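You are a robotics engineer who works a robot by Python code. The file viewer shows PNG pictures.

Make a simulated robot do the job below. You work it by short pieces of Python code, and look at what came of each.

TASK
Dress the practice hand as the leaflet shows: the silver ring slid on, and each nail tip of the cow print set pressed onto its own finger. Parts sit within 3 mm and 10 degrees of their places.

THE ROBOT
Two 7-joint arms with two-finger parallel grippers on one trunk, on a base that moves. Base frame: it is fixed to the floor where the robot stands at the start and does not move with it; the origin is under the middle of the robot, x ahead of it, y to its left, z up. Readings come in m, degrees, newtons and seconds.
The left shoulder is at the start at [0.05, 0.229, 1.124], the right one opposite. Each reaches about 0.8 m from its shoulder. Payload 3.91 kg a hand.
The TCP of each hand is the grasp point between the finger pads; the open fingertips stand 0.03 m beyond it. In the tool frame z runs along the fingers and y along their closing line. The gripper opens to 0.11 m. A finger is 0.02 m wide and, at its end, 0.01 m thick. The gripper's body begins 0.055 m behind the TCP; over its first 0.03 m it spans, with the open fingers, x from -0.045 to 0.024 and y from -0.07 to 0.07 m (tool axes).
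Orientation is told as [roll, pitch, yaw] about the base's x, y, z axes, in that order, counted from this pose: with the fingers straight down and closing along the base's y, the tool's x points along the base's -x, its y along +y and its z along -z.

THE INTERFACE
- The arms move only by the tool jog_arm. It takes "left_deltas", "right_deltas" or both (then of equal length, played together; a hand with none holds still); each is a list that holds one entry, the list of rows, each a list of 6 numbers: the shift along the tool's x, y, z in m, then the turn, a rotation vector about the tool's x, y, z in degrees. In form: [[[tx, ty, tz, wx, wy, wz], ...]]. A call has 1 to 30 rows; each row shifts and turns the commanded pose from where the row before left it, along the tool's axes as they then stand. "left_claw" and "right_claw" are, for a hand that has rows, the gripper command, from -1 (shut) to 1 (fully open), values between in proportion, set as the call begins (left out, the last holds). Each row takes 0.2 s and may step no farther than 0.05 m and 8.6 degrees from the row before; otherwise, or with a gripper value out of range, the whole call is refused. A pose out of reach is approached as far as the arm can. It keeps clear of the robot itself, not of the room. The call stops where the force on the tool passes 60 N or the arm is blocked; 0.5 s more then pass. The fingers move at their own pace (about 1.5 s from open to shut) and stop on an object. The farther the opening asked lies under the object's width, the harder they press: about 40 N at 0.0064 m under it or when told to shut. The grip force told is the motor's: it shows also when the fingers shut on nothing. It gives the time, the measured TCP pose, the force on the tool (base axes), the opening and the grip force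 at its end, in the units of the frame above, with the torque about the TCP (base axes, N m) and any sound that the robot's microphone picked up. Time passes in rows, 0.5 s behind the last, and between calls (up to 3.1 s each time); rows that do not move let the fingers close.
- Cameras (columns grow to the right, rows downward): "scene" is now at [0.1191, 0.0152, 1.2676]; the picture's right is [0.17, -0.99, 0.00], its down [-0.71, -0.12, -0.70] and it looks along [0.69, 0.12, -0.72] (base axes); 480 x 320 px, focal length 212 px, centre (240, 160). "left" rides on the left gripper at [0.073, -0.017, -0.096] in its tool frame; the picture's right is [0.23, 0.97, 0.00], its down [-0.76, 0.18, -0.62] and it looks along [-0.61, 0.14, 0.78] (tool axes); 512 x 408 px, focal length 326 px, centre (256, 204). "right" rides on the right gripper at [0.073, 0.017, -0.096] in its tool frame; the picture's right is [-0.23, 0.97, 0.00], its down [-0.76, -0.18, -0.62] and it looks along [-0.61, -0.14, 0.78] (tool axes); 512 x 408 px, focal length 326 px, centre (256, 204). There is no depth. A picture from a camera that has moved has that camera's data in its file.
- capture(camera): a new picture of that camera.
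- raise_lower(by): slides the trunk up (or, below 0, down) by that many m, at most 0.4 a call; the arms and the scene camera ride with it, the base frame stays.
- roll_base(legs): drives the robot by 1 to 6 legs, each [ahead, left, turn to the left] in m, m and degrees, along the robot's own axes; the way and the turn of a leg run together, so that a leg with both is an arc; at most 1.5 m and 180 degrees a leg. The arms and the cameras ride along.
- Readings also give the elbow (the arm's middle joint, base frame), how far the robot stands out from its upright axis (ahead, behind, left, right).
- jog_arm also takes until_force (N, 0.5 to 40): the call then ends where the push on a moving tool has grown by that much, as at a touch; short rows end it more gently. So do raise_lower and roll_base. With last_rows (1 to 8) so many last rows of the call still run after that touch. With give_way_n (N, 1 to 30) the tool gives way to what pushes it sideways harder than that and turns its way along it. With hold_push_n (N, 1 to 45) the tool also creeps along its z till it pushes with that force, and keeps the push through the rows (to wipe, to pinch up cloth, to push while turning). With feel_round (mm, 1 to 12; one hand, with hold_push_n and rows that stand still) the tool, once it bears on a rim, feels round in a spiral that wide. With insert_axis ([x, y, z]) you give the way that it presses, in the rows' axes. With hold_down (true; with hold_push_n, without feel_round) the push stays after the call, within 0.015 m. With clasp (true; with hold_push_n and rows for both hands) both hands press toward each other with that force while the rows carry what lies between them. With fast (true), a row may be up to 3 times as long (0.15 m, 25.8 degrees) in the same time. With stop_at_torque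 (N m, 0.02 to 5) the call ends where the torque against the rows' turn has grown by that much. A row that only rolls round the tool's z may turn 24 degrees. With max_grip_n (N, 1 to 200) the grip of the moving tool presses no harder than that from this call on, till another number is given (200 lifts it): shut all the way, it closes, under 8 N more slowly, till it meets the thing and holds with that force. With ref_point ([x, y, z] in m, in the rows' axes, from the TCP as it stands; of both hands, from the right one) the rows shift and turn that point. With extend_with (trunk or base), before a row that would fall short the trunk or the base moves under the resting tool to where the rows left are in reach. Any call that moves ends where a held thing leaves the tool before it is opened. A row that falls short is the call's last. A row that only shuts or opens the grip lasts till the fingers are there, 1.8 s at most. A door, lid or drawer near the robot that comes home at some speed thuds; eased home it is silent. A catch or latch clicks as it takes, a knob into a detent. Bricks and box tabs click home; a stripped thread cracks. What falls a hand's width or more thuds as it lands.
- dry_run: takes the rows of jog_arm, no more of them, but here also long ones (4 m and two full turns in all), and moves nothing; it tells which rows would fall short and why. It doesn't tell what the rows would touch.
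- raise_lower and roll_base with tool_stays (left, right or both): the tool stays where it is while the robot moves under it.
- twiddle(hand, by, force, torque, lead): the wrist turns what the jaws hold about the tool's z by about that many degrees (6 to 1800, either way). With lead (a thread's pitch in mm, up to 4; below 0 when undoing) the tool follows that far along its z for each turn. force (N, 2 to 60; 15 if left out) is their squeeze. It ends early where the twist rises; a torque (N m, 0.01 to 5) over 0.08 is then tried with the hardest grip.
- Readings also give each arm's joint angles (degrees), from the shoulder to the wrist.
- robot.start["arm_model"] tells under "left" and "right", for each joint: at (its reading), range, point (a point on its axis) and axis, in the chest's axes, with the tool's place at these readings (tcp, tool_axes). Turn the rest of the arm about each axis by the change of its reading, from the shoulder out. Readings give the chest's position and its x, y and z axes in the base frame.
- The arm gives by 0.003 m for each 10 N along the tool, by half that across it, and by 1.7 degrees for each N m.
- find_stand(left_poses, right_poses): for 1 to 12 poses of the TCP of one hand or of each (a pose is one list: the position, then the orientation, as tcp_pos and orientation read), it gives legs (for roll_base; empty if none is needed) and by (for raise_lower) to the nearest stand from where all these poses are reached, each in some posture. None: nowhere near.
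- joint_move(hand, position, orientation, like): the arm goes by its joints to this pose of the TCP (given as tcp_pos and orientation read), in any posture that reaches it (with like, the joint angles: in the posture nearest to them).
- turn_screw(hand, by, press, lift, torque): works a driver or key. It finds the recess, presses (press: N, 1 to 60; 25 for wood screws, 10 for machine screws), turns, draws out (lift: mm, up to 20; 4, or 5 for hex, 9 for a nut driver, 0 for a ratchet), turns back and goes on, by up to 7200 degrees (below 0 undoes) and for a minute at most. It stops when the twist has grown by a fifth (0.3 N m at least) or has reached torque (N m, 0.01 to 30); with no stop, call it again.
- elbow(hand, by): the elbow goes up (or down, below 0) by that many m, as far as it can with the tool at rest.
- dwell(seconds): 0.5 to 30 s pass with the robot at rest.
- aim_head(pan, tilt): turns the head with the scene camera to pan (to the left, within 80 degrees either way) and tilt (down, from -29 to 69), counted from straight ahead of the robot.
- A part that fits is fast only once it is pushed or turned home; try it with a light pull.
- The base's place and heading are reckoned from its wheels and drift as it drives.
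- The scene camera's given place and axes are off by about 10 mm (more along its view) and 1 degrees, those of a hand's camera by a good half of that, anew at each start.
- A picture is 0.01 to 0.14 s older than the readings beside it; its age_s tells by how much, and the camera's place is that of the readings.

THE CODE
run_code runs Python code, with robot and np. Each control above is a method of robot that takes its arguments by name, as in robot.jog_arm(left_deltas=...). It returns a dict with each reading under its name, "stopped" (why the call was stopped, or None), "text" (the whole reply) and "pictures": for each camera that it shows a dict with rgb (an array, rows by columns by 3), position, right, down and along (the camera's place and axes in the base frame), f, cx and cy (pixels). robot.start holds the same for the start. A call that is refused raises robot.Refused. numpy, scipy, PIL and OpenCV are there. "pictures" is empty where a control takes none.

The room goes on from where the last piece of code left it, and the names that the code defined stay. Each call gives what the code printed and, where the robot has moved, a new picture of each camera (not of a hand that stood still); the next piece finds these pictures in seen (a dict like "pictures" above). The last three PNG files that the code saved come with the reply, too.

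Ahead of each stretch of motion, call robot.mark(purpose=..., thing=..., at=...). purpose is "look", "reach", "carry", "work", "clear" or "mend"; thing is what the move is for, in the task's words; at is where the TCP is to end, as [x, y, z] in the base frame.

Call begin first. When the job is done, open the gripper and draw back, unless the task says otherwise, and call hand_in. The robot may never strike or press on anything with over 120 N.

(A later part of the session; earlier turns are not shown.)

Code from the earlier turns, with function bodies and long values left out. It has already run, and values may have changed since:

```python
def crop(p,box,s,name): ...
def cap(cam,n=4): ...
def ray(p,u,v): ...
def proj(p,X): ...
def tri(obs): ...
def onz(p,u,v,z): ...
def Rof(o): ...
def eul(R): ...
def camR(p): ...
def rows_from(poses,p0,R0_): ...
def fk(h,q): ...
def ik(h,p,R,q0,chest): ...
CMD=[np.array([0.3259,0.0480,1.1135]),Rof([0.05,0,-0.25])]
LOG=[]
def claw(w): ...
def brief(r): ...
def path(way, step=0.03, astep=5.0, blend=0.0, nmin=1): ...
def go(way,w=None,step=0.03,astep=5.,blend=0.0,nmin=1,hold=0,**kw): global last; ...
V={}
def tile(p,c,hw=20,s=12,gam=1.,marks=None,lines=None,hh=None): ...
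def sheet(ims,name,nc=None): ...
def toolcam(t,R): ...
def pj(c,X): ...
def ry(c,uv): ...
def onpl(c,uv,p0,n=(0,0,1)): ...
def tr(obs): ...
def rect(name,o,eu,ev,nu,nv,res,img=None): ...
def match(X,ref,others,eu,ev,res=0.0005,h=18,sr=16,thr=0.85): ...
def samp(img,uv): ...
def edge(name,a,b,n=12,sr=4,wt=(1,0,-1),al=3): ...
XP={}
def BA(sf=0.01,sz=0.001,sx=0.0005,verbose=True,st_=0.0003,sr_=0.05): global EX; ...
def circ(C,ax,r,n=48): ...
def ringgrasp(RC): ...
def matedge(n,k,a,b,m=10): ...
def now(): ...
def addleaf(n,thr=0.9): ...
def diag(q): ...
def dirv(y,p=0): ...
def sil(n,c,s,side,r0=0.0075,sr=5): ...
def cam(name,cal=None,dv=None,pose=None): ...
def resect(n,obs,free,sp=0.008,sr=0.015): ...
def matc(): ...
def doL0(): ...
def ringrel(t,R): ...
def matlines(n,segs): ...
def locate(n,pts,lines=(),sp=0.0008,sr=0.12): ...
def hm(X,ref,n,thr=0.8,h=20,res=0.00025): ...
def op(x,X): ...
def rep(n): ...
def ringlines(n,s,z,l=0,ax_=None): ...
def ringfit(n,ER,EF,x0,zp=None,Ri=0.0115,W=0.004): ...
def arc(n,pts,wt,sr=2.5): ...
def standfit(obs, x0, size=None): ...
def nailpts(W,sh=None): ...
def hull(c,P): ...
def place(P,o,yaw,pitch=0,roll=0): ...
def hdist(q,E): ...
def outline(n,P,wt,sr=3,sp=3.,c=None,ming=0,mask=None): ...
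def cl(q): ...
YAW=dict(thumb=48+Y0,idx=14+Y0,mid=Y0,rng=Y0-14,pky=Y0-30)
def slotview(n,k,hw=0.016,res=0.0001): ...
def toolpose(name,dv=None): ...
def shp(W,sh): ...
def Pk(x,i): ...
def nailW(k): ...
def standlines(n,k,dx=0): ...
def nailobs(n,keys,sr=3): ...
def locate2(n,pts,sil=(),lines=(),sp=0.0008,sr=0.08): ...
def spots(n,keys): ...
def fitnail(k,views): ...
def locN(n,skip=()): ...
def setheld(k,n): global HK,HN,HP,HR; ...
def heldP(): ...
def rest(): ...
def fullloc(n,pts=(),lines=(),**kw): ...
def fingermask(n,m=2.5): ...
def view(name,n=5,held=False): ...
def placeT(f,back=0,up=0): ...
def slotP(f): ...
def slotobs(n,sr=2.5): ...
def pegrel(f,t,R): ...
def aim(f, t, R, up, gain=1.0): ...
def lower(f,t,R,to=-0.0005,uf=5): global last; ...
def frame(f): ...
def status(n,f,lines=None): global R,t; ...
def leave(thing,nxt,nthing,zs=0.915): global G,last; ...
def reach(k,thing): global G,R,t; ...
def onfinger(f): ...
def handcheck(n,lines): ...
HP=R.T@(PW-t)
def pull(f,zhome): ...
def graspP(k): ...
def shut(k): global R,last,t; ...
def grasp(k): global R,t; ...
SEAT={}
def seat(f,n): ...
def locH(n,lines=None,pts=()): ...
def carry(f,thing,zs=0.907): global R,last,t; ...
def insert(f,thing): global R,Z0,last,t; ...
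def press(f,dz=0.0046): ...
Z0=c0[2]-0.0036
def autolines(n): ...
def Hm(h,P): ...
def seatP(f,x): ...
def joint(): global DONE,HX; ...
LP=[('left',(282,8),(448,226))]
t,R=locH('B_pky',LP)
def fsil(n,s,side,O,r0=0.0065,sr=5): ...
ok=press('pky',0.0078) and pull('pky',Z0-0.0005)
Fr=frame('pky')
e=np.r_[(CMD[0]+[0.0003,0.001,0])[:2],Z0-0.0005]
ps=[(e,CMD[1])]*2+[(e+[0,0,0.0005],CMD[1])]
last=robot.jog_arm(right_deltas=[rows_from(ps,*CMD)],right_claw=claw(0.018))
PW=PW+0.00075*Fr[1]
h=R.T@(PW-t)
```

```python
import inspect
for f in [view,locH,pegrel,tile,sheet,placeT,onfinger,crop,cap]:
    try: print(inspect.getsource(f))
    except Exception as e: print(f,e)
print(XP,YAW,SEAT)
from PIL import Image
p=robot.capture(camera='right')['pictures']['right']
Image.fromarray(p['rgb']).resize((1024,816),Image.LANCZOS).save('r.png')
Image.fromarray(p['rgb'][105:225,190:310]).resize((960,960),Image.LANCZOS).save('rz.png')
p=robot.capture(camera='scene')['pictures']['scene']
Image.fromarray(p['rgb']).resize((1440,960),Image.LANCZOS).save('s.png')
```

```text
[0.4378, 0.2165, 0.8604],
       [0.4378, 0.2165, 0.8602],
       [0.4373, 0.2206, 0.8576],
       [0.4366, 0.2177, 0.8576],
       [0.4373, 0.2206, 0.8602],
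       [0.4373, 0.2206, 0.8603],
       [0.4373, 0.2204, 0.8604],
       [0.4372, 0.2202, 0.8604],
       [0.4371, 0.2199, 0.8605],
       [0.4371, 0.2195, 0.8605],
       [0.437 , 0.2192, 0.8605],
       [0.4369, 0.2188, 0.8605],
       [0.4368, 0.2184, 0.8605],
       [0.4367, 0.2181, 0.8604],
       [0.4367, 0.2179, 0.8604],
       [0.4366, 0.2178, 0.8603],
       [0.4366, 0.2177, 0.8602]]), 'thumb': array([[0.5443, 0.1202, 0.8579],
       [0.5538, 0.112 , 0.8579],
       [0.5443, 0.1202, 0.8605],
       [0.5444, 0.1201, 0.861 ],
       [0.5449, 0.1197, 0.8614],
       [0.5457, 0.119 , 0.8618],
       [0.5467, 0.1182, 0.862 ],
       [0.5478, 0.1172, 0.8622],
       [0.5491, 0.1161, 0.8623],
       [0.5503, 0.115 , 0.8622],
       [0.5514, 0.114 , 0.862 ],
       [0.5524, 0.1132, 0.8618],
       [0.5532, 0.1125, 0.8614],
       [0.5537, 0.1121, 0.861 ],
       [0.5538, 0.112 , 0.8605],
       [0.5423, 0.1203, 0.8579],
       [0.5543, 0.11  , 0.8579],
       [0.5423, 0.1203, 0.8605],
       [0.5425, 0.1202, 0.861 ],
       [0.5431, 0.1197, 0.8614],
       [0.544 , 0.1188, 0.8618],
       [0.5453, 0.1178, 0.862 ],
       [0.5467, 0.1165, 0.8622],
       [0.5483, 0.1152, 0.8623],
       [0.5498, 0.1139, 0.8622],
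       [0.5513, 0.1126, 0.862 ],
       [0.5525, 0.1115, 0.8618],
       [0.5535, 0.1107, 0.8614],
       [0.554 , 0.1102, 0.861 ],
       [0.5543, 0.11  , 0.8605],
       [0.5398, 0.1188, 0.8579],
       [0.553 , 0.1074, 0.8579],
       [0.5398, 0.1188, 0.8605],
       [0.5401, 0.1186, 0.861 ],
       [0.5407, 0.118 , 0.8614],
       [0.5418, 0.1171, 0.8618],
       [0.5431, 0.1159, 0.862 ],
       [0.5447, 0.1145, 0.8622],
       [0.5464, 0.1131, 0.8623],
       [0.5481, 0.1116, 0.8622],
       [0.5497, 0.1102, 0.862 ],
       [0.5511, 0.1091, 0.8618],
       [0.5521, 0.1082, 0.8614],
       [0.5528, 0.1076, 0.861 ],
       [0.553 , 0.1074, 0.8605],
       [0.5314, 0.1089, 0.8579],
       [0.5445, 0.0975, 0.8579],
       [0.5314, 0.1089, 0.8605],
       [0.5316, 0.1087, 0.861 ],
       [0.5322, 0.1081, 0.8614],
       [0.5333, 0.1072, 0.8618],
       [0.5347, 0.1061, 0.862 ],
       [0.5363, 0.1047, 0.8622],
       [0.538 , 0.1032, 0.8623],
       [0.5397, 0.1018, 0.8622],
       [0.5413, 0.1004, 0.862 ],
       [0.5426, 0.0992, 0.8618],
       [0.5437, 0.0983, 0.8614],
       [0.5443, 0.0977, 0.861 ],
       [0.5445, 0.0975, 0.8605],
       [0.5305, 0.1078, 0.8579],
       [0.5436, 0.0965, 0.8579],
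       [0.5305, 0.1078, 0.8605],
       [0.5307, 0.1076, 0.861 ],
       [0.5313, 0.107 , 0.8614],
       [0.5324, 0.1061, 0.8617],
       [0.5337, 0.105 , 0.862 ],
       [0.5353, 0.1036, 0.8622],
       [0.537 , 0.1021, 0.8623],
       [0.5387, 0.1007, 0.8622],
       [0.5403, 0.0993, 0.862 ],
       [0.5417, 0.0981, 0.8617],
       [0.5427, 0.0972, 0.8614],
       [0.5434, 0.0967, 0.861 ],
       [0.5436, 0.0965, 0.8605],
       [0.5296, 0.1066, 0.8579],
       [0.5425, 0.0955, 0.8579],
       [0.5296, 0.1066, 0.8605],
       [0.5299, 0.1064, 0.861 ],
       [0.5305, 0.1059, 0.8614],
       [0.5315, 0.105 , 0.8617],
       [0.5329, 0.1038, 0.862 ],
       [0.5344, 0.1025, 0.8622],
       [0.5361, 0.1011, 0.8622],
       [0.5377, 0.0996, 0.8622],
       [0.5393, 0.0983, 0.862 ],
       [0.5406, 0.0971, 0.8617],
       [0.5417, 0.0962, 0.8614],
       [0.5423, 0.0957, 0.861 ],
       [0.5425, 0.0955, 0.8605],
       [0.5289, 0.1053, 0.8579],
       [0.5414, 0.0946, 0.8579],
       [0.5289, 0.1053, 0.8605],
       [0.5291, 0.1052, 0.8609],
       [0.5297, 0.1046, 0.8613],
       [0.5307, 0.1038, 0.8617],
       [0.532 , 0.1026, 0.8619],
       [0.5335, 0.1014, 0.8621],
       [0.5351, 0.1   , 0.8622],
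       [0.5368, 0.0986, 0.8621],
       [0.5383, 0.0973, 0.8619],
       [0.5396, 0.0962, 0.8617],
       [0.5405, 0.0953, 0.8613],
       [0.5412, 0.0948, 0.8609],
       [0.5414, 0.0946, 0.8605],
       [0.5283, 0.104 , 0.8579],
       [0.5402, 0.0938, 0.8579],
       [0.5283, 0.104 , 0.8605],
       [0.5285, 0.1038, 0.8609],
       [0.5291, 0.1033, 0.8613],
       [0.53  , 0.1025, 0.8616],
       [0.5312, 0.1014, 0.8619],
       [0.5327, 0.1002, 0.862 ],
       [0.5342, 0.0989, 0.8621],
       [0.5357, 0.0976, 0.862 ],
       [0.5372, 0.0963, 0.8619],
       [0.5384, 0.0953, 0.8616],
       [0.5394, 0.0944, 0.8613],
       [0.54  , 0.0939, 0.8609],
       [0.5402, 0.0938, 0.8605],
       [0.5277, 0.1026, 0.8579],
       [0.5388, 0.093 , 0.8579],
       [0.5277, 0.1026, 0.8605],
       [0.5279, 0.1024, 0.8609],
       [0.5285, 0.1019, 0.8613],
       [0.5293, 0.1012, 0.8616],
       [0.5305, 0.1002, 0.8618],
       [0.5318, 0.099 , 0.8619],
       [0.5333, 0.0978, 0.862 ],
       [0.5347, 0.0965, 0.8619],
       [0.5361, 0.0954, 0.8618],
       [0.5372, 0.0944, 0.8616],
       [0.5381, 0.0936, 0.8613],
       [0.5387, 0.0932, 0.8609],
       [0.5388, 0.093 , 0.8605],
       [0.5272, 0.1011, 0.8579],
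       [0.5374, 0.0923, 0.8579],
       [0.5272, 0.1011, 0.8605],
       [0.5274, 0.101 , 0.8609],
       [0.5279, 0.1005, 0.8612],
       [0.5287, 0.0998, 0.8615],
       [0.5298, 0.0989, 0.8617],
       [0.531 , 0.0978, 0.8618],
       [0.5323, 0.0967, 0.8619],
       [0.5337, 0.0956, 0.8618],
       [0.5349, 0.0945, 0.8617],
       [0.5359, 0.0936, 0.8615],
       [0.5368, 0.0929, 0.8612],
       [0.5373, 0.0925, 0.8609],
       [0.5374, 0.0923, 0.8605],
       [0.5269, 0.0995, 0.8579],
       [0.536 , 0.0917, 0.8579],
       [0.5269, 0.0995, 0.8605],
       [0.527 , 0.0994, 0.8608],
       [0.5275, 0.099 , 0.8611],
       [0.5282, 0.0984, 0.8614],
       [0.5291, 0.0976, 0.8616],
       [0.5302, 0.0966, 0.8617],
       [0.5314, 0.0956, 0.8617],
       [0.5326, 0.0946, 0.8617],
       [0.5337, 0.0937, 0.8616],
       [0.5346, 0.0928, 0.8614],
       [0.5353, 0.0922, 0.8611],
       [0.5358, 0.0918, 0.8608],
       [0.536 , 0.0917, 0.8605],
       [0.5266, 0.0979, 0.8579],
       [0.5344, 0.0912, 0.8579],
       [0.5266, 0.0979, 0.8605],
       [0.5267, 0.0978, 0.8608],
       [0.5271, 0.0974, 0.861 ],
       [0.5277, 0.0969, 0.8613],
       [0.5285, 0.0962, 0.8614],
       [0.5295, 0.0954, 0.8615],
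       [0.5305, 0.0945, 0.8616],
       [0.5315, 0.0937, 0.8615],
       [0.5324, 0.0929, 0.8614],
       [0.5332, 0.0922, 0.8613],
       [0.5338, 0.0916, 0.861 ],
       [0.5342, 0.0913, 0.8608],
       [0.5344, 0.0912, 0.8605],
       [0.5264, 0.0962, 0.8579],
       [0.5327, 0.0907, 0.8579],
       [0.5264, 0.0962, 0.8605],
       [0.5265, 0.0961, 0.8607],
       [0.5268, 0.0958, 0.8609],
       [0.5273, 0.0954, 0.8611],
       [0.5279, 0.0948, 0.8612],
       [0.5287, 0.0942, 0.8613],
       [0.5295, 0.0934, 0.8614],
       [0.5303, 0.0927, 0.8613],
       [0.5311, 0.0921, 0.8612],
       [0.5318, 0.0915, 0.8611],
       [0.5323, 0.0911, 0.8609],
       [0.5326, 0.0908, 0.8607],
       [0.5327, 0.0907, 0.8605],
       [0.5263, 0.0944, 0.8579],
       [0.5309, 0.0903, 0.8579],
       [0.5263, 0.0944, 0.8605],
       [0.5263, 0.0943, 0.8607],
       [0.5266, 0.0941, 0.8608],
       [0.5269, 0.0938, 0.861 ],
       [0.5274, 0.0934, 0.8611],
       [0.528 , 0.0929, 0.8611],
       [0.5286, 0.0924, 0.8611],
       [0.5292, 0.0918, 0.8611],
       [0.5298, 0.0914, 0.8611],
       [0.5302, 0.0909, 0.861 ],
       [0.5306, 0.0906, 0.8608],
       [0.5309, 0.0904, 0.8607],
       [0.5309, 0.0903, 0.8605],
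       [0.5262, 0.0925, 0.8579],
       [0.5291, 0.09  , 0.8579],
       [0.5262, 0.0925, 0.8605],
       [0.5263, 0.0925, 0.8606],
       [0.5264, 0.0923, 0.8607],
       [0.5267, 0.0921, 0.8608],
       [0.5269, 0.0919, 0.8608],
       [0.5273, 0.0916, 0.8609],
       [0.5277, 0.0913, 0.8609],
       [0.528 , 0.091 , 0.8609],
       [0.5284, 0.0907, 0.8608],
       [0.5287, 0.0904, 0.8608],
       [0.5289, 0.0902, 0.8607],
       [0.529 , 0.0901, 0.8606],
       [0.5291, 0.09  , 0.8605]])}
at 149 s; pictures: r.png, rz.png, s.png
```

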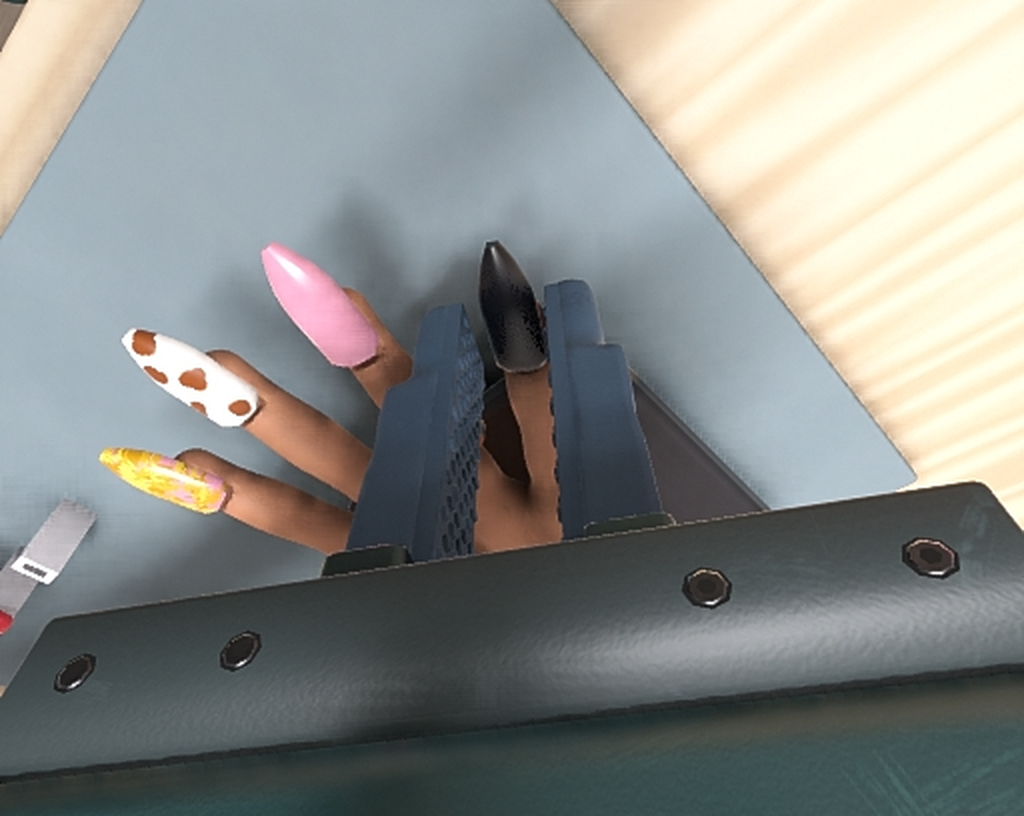

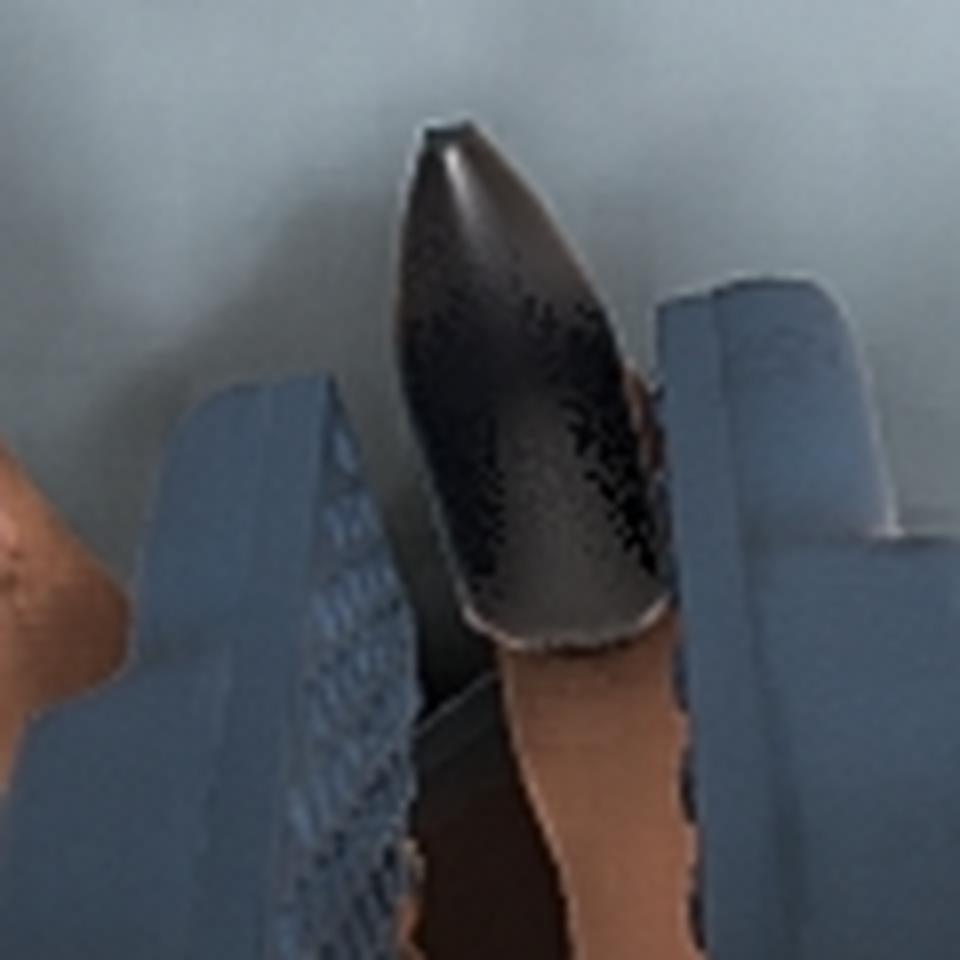

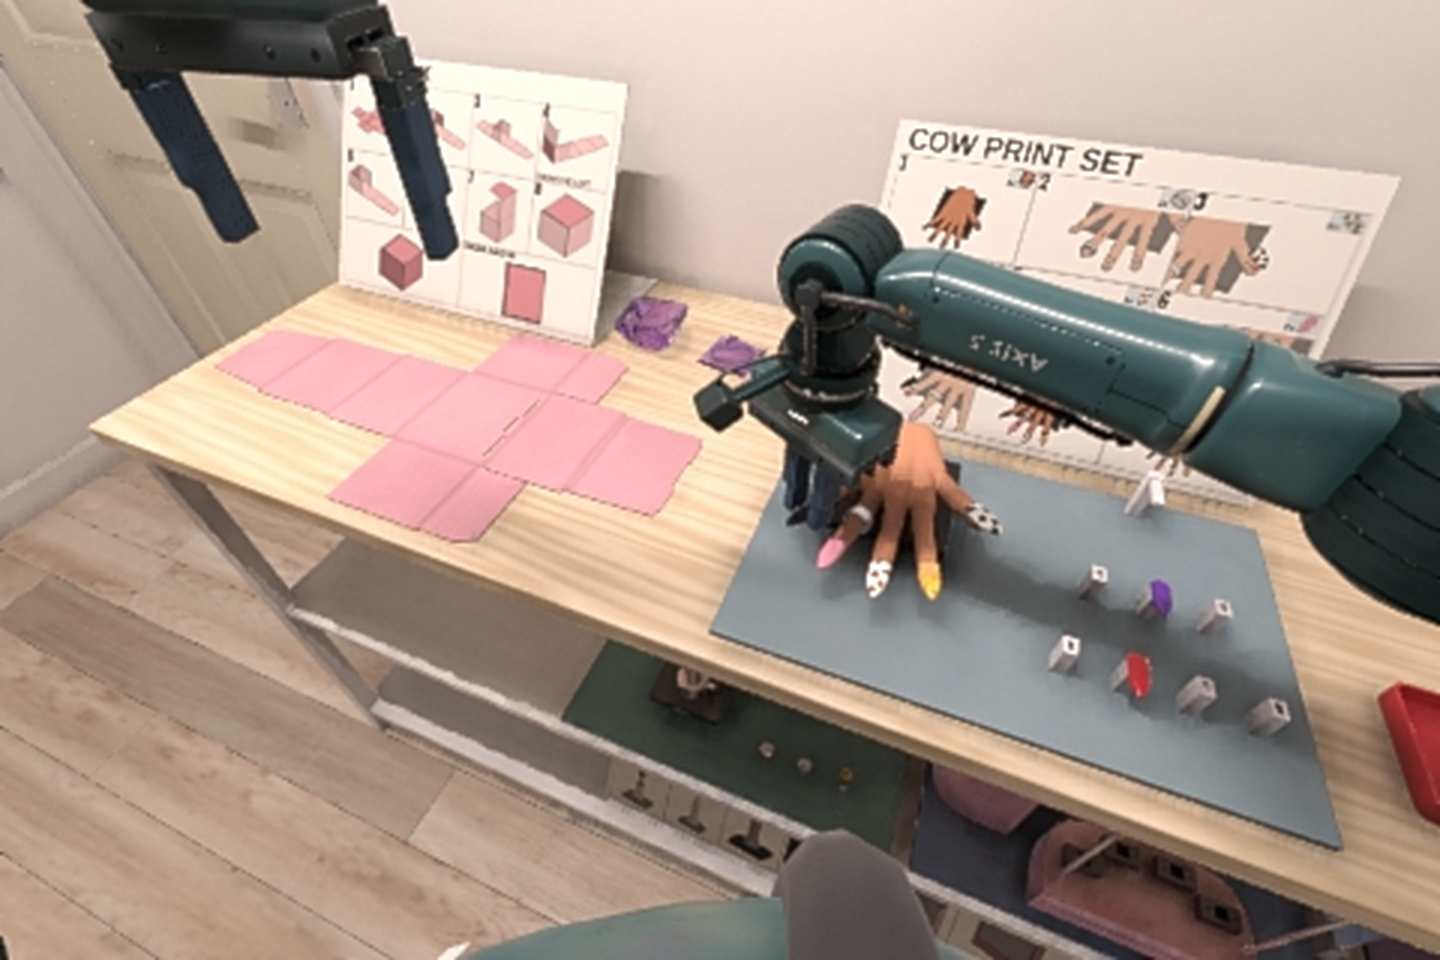

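```python
tgt=CMD[0]+0.0005*R[:,1]+[0,0,-0.0008]
robot.mark(purpose='mend',thing='black nail tip',at=tgt.tolist())
go([(tgt,CMD[1])],step=0.003)
view('R2_pky');t,R=locH('R2_pky',LP);print(t,(R.T@(PW-t))*1000)
sheet([tile(V['R2_pky'],(250,165),60,6,0.8)],'a.png')
```

```text
t 149.2 stop None | tcp [0.4889, 0.2478, 0.8874] [-0.6, -0.1, -29.4] F [0.0, 0.1, 0.5] T [-0.01, 0.05, 0.0] open 0.0176 gf 0.1
    {"right joints allow a turn about the tool's z of": [250.0, -100.0]}
   cmd [0.4894 0.2465 0.8878] [ -0.43  -0.13 -29.32]
loc [ 0.27  0.19 -0.23] [ 0.1 -0.  -0. ] sd [0.14 0.16 0.24] pts [] n [23, 25, 27]
slot rms []
[0.4888 0.2466 0.887 ] [-3.4596 -1.2378 30.9359]
at 149 s; pictures: scene, a.png
```

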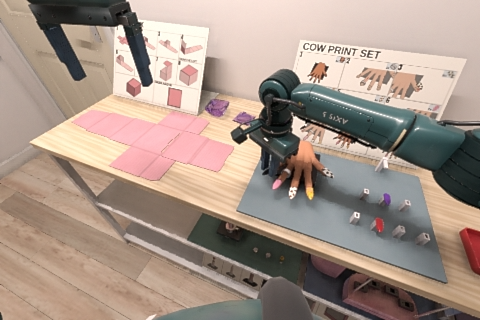

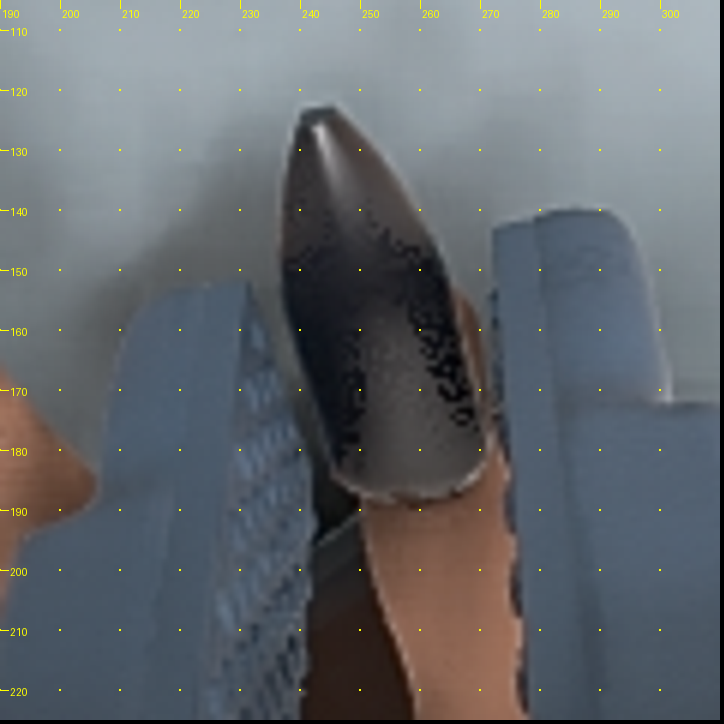

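```python
tgt=CMD[0]-0.0004*R[:,1]+[0,0,0.0003]
robot.mark(purpose='mend',thing='black nail tip',at=tgt.tolist())
go([(tgt,CMD[1])],step=0.003,hold=4,w=0,max_grip_n=20)
view('R3_pky',held=True);t,R=locH('R3_pky',LP);print(t,(R.T@(PW-t))*1000)
sheet([tile(V['R3_pky'],(250,165),60,6,0.8,lines=[cl(hull(cam('tool'),heldP()))]),tile(V['P_pky'],(250,165),60,6,0.8,lines=[cl(hull(cam('tool'),heldP()))])],'a.png')
```

```text
t 151.1 stop None | tcp [0.4889, 0.2477, 0.8878] [-0.6, -0.1, -29.4] F [0.0, 0.6, -0.3] T [-0.01, -0.02, -0.02] open 0.0118 gf 17.0
    {'left_mean force': [-0.09, -0.12, 0.04], 'right_mean force': [0.3, 0.19, 0.17], "right joints allow a turn about the tool's z of": [250.0, -100.0]}
   cmd [0.4892 0.2461 0.8881] [ -0.43  -0.13 -29.32]
loc [ 0.42  0.16 -0.49] [ 0.07 -0.01 -0.  ] sd [0.14 0.16 0.24] pts [] n [23, 25, 27]
slot rms []
[0.4889 0.2464 0.8872] [-3.2738 -1.1075 31.0987]
at 151 s; pictures: scene, right, a.png
```

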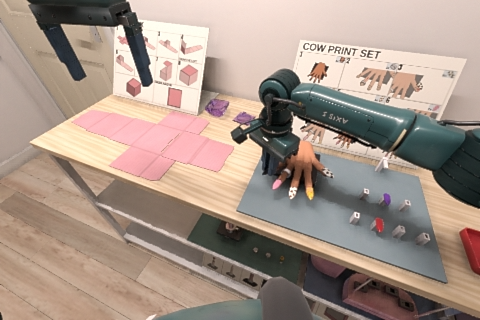

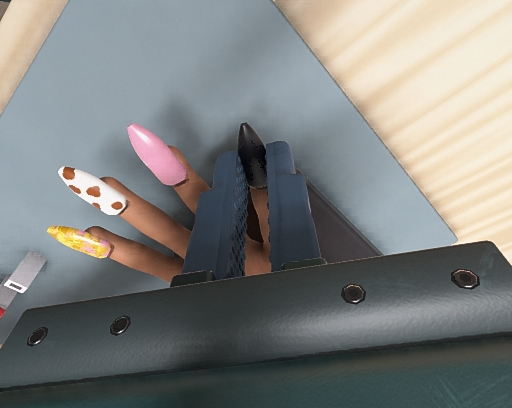

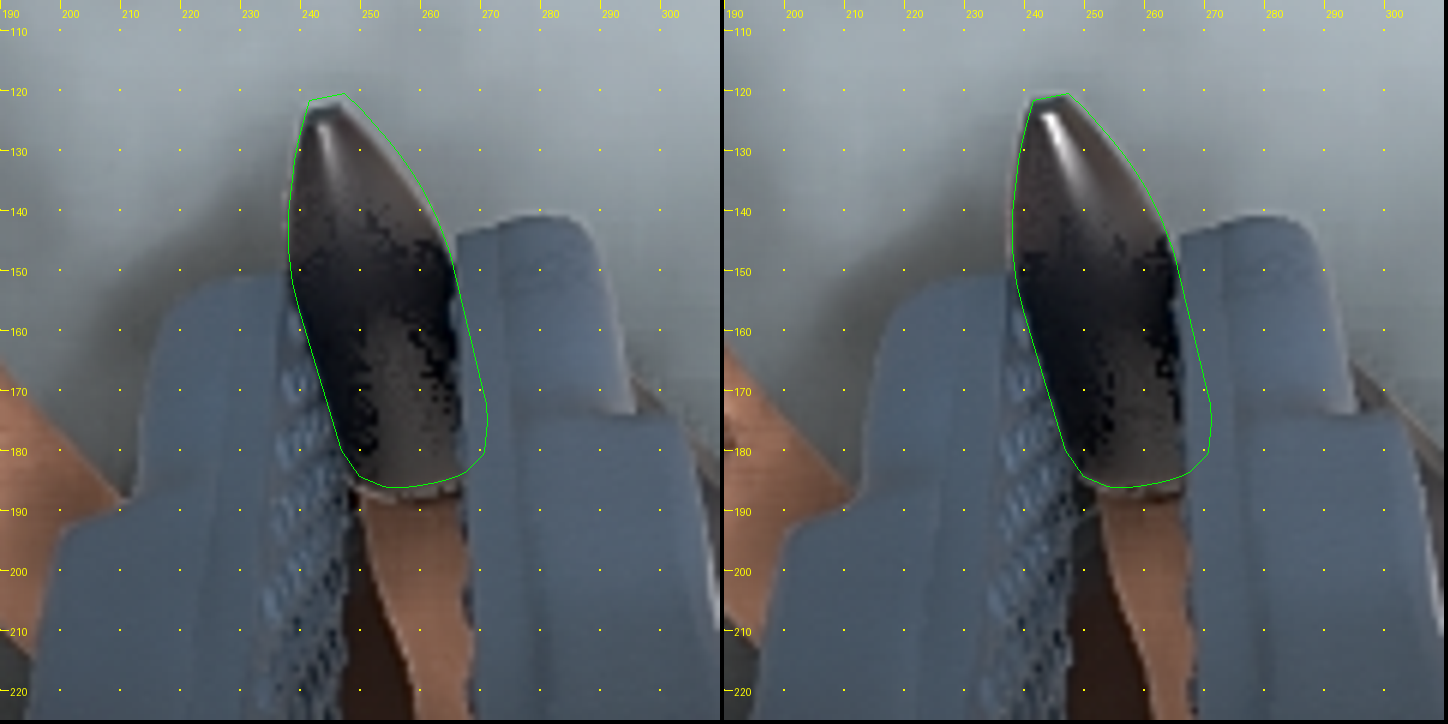

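```python
HP=np.array([-0.00327,-0.0003,0.0311])
tgt=np.r_[CMD[0][:2],0.8822]
robot.mark(purpose='work',thing='black nail tip',at=[tgt[0],tgt[1],0.8865])
go([(tgt,CMD[1])],step=0.0016,hold=3);status('P2_pky','pky',LP)
```

```text
t 152.8 stop None | tcp [0.4888, 0.2476, 0.8877] [-0.3, -0.2, -29.4] F [-1.0, -0.8, 12.0] T [0.0, -0.02, 0.01] open 0.0117 gf 19.2
    {'left_mean force': [0.31, -0.04, 0.12], 'right_mean force': [-0.91, -1.53, 11.56], "right joints allow a turn about the tool's z of": [260.0, -100.0]}
   cmd [0.4892 0.2461 0.8822] [ -0.43  -0.13 -29.32]
F(along,lat,up) [-0.  -1.8 11.6] T [ 0.01 -0.02  0.01]
loc [-0.25  0.1  -0.19] [ 0.06 -0.   -0.03] sd [0.14 0.16 0.24] pts [] n [24, 25, 27]
slot rms []
peg-slot along,lat,up [ 0.13  0.06 -0.95] ang [ 0.17 -0.04 -0.19]
at 153 s; pictures: scene, a.png
```

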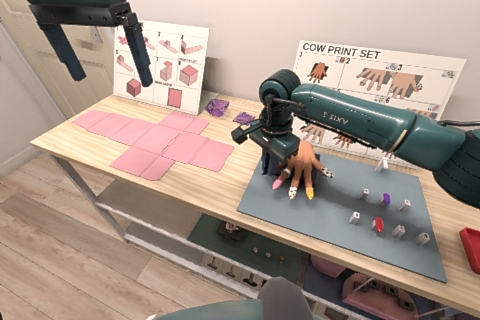

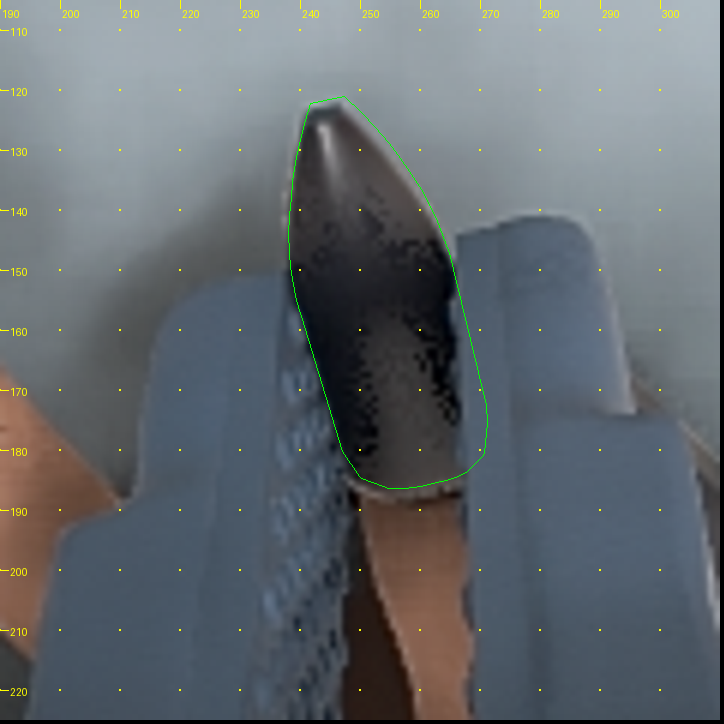

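```python
tgt=np.r_[CMD[0][:2],0.8899]
robot.mark(purpose='work',thing='black nail tip',at=tgt.tolist())
go([(tgt,CMD[1])],step=0.003,hold=3);status('L2_pky','pky',LP)
```

```text
t 154.3 stop None | tcp [0.4889, 0.2474, 0.8877] [-0.4, 0.1, -29.3] F [-0.5, 3.2, -2.4] T [0.11, 0.0, 0.04] open 0.0117 gf 19.9
    {'left_mean force': [0.07, 0.09, 0.46], 'right_mean force': [-0.52, 3.17, -2.03], "right joints allow a turn about the tool's z of": [250.0, -100.0]}
   cmd [0.4892 0.2461 0.8899] [ -0.43  -0.13 -29.32]
F(along,lat,up) [-2.   2.5 -2. ] T [0.1  0.05 0.04]
loc [ 0.23  0.31 -0.53] [ 0.08 -0.    0.01] sd [0.14 0.16 0.25] pts [] n [23, 26, 27]
slot rms []
peg-slot along,lat,up [ 0.22  0.02 -0.99] ang [ 0.09  0.2  -0.08]
at 154 s; pictures: scene, a.png
```

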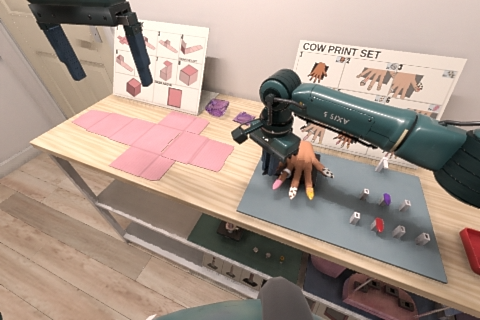

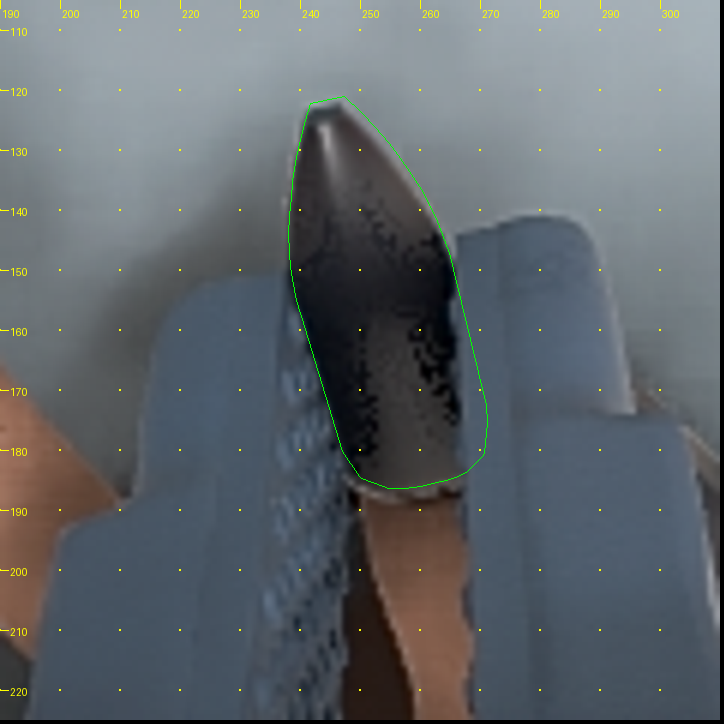

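```python
for c,Rc,r in LOG:
    if r['time']>60 and (r.get('heard') or r.get('right_mean force')): print(r['time'],c.round(4),r['right_tcp_pos'],r.get('right_mean force'),r['right_opening'],r.get('heard'))
tgt=CMD[0]+[-0.0002,0.0011,0.0004]
robot.mark(purpose='work',thing='black nail tip',at=tgt.tolist())
go([(tgt,CMD[1])],step=0.003,hold=3);status('L3_pky','pky',LP)
```

```text
63.2 [0.5421 0.1074 0.8829] [0.5435, 0.1101, 0.8856] [0.06, 0.22, 9.16] 0.0162 None
64.3 [0.5421 0.1074 0.8789] [0.5436, 0.1101, 0.8856] [-2.96, -1.75, 16.54] 0.0162 snap
65.6 [0.5421 0.1074 0.8888] [0.5438, 0.11, 0.8857] [-0.49, 2.63, 0.2] 0.0162 None
66.5 [0.5419 0.1083 0.8903] [0.544, 0.1101, 0.8857] [-2.33, 0.21, -0.48] 0.0162 None
67.9 [0.5419 0.1083 0.8933] [0.5425, 0.1091, 0.8919] [0.18, -0.13, -0.07] 0.0162 pop
69.6 [0.5421 0.1088 0.8865] [0.5424, 0.1101, 0.8876] [0.03, -1.06, 5.58] 0.0162 None
70.9 [0.5417 0.1083 0.8789] [0.5431, 0.1105, 0.8873] [1.1, -2.7, 16.13] 0.0162 snap
72.0 [0.5417 0.1083 0.8888] [0.5432, 0.1106, 0.8873] [3.0, 0.57, 0.18] 0.0162 None
84.8 [0.4656 0.1373 0.886 ] [0.4651, 0.1399, 0.8887] [-1.49, 1.61, 5.05] 0.013 None
86.5 [0.4646 0.1378 0.8775] [0.4635, 0.1395, 0.886] [-4.52, -3.5, 17.54] 0.013 None
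88.2 [0.4646 0.1378 0.8863] [0.4638, 0.1401, 0.8866] [-0.11, 0.55, 2.34] 0.013 None
89.7 [0.4639 0.137  0.8815] [0.4635, 0.1399, 0.8864] [0.29, 0.14, 11.71] 0.013 None
94.3 [0.464  0.137  0.8822] [0.4631, 0.1386, 0.8878] [0.66, 0.38, 9.16] 0.0133 snap
95.9 [0.4643 0.1376 0.8889] [0.4633, 0.1388, 0.888] [-0.13, 0.66, -0.31] 0.0133 None
109.0 [0.4497 0.174  0.8824] [0.4491, 0.1764, 0.8884] [0.13, 0.78, 8.4] 0.0137 snap
110.0 [0.4501 0.1745 0.8887] [0.4492, 0.1764, 0.8885] [0.05, 0.14, -2.12] 0.0137 None
123.3 [0.4596 0.2132 0.8904] [0.4608, 0.2147, 0.8903] [1.32, 1.29, 2.64] 0.013 None
124.4 [0.4589 0.2136 0.8919] [0.4594, 0.2152, 0.8915] [1.44, 1.21, 0.29] 0.013 None
126.3 [0.4598 0.2137 0.8837] [0.4597, 0.2155, 0.8871] [1.7, -0.72, 7.83] 0.013 snap
127.4 [0.4603 0.2141 0.89  ] [0.4599, 0.2157, 0.8872] [0.84, -1.68, -4.11] 0.013 None
144.8 [0.4887 0.2453 0.8831] [0.4888, 0.2473, 0.8861] [-0.25, -1.33, 8.81] 0.0118 None
146.1 [0.4885 0.2445 0.8803] [0.4888, 0.2471, 0.886] [-0.7, 0.1, 12.97] 0.0118 None
151.1 [0.4892 0.2461 0.8881] [0.4889, 0.2477, 0.8878] [0.3, 0.19, 0.17] 0.0118 None
152.8 [0.4892 0.2461 0.8822] [0.4888, 0.2476, 0.8877] [-0.91, -1.53, 11.56] 0.0117 None
154.3 [0.4892 0.2461 0.8899] [0.4889, 0.2474, 0.8877] [-0.52, 3.17, -2.03] 0.0117 None
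t 155.2 stop None | tcp [0.489, 0.2475, 0.8878] [-0.5, 0.1, -29.4] F [0.1, 0.9, -5.1] T [0.04, 0.03, -0.01] open 0.0117 gf 19.8
    {'left_mean force': [0.47, 0.21, 0.01], 'right_mean force': [-0.19, 1.35, -4.78], "right joints allow a turn about the tool's z of": [250.0, -100.0]}
   cmd [0.489  0.2472 0.8903] [ -0.43  -0.13 -29.32]
F(along,lat,up) [-0.8  1.1 -4.8] T [ 0.02  0.05 -0.01]
loc [ 0.    0.11 -0.28] [ 0.05 -0.   -0.02] sd [0.14 0.16 0.24] pts [] n [23, 25, 26]
slot rms []
peg-slot along,lat,up [ 0.24  0.02 -0.94] ang [-0.07  0.14 -0.16]
at 155 s; pictures: scene, a.png
```

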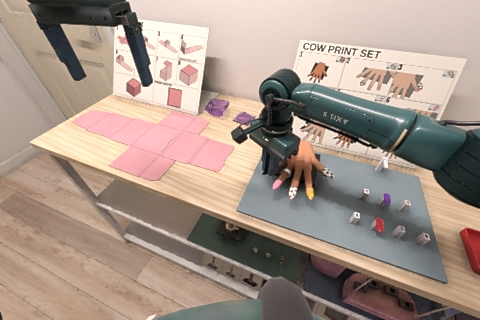

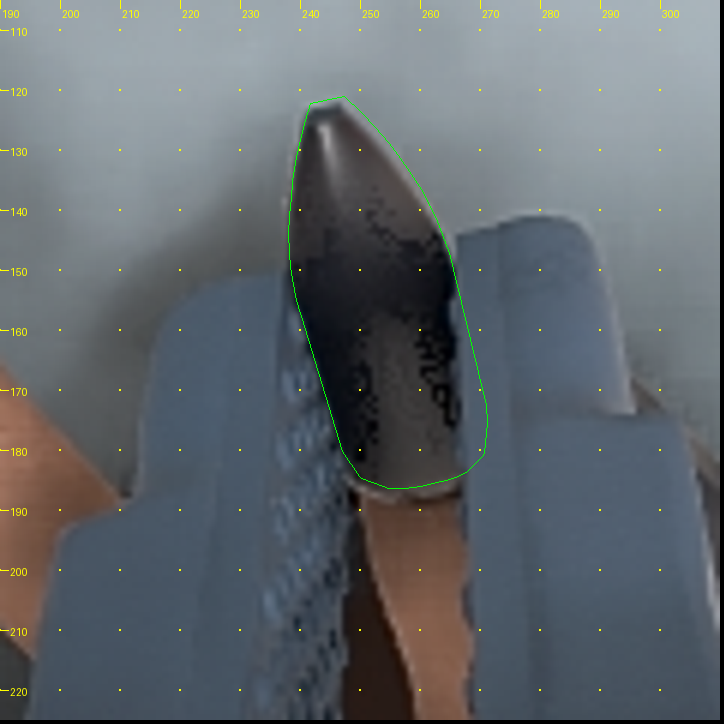

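```python
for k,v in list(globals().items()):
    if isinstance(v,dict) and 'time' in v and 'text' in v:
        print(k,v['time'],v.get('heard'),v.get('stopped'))
for c,Rc,r in LOG[-10:]:
    print(r['time'],[l for l in r['text'].split('\n') if any(w in l for w in ('snap','heard','pop','click','stop'))], r['right_contact_force'])
print([k for k in V if 'pky' in k])
for k in V:
    if 'pky' in k: print(k,V[k]['tcp'],V[k]['cmd'][0],V[k]['open'])
```

```text
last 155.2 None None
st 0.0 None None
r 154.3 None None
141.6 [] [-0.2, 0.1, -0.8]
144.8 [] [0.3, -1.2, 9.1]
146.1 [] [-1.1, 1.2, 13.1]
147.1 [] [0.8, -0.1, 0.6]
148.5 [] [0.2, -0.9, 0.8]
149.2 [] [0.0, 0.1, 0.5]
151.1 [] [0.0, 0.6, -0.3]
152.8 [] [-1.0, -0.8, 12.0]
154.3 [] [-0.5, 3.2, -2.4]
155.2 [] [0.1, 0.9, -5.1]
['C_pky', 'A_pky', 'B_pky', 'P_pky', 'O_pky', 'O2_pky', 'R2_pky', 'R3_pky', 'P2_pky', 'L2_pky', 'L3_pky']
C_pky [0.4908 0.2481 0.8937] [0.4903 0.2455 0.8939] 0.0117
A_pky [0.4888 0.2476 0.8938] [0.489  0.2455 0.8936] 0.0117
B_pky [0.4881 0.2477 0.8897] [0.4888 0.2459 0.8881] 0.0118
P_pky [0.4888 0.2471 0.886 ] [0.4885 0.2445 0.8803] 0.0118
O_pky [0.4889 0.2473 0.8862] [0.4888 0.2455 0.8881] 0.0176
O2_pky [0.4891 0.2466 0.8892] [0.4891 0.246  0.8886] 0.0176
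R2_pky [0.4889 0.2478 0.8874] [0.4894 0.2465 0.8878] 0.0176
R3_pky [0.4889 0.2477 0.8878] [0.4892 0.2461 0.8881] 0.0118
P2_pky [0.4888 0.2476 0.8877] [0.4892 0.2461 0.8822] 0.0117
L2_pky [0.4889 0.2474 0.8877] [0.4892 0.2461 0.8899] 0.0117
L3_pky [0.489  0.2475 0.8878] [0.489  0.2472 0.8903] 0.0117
at 155 s; pictures: none, as the robot has not moved
```

```python
names=['A_pky','B_pky','P_pky','O_pky','O2_pky','R2_pky','R3_pky','P2_pky','L2_pky','L3_pky']
from PIL import ImageDraw
W=Image.new('RGB',(5*360,2*600))
for i,n in enumerate(names):
    a=np.clip(V[n]['rgb'][110:210,225:285].astype(float)/255,0,1)**0.7*255
    im=Image.fromarray(a.astype(np.uint8)).resize((360,600),Image.BICUBIC);ImageDraw.Draw(im).text((4,4),n,fill='yellow');W.paste(im,(i%5*360,i//5*600))
W.save('a.png')
for n in names:
    print(n);t_,R_=locH(n,LP);print('   ',(Fr@(t_-XP['pky'])*1000).round(2),eul(R_).round(2))
```

```text
A_pky
loc [ 0.2  -0.09 -0.68] [-0.03 -0.01 -0.11] sd [0.16 0.15 0.23] pts [] n [22, 25, 26]
slot rms []
    [-2.49  0.17 36.03] [ -0.62  -0.11 -29.4 ]
B_pky
loc [ 0.48 -0.32  0.24] [ 0.04 -0.    0.  ] sd [0.14 0.16 0.24] pts [] n [23, 25, 27]
slot rms []
    [-3.27 -0.8  32.72] [ -0.47  -0.15 -29.36]
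P_pky
loc [-0.21  0.32  1.21] [0.11 0.01 0.04] sd [0.14 0.16 0.27] pts [] n [23, 25, 26]
slot rms []
    [-3.12 -0.81 30.34] [ -0.13  -0.18 -29.37]
O_pky
loc [-0.29 -0.02  0.76] [0.08 0.01 0.01] sd [0.15 0.17 0.26] pts [] n [23, 25, 25]
slot rms []
    [-3.15 -0.6  30.27] [ -0.55  -0.09 -29.33]
O2_pky
loc [-0.26  0.34  0.08] [0.06 0.   0.01] sd [0.15 0.16 0.25] pts [] n [23, 25, 25]
slot rms []
    [-3.14 -0.57 31.48] [ -0.49  -0.1  -29.35]
R2_pky
loc [ 0.3   0.14 -0.28] [0.11 0.   0.02] sd [0.14 0.16 0.26] pts [] n [23, 25, 26]
slot rms []
    [-3.27  0.74 30.07] [ -0.49  -0.08 -29.39]
R3_pky
loc [ 0.43  0.16 -0.49] [ 0.07 -0.    0.  ] sd [0.14 0.16 0.24] pts [] n [23, 25, 27]
slot rms []
    [-3.13  0.67 30.28] [ -0.53  -0.12 -29.42]
P2_pky
loc [-0.25  0.1  -0.19] [ 0.06 -0.   -0.03] sd [0.14 0.16 0.24] pts [] n [24, 25, 27]
slot rms []
    [-3.23  0.51 30.14] [ -0.25  -0.17 -29.39]
L2_pky
loc [ 0.22  0.31 -0.51] [ 0.08 -0.01  0.  ] sd [0.14 0.16 0.25] pts [] n [23, 26, 27]
slot rms []
    [-3.02  0.5  30.12] [ -0.33   0.07 -29.28]
L3_pky
loc [ 0.05  0.1  -0.27] [ 0.05 -0.   -0.01] sd [0.14 0.16 0.24] pts [] n [23, 25, 27]
slot rms []
    [-2.98  0.61 30.16] [ -0.49   0.01 -29.34]
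at 155 s; pictures: a.png
```

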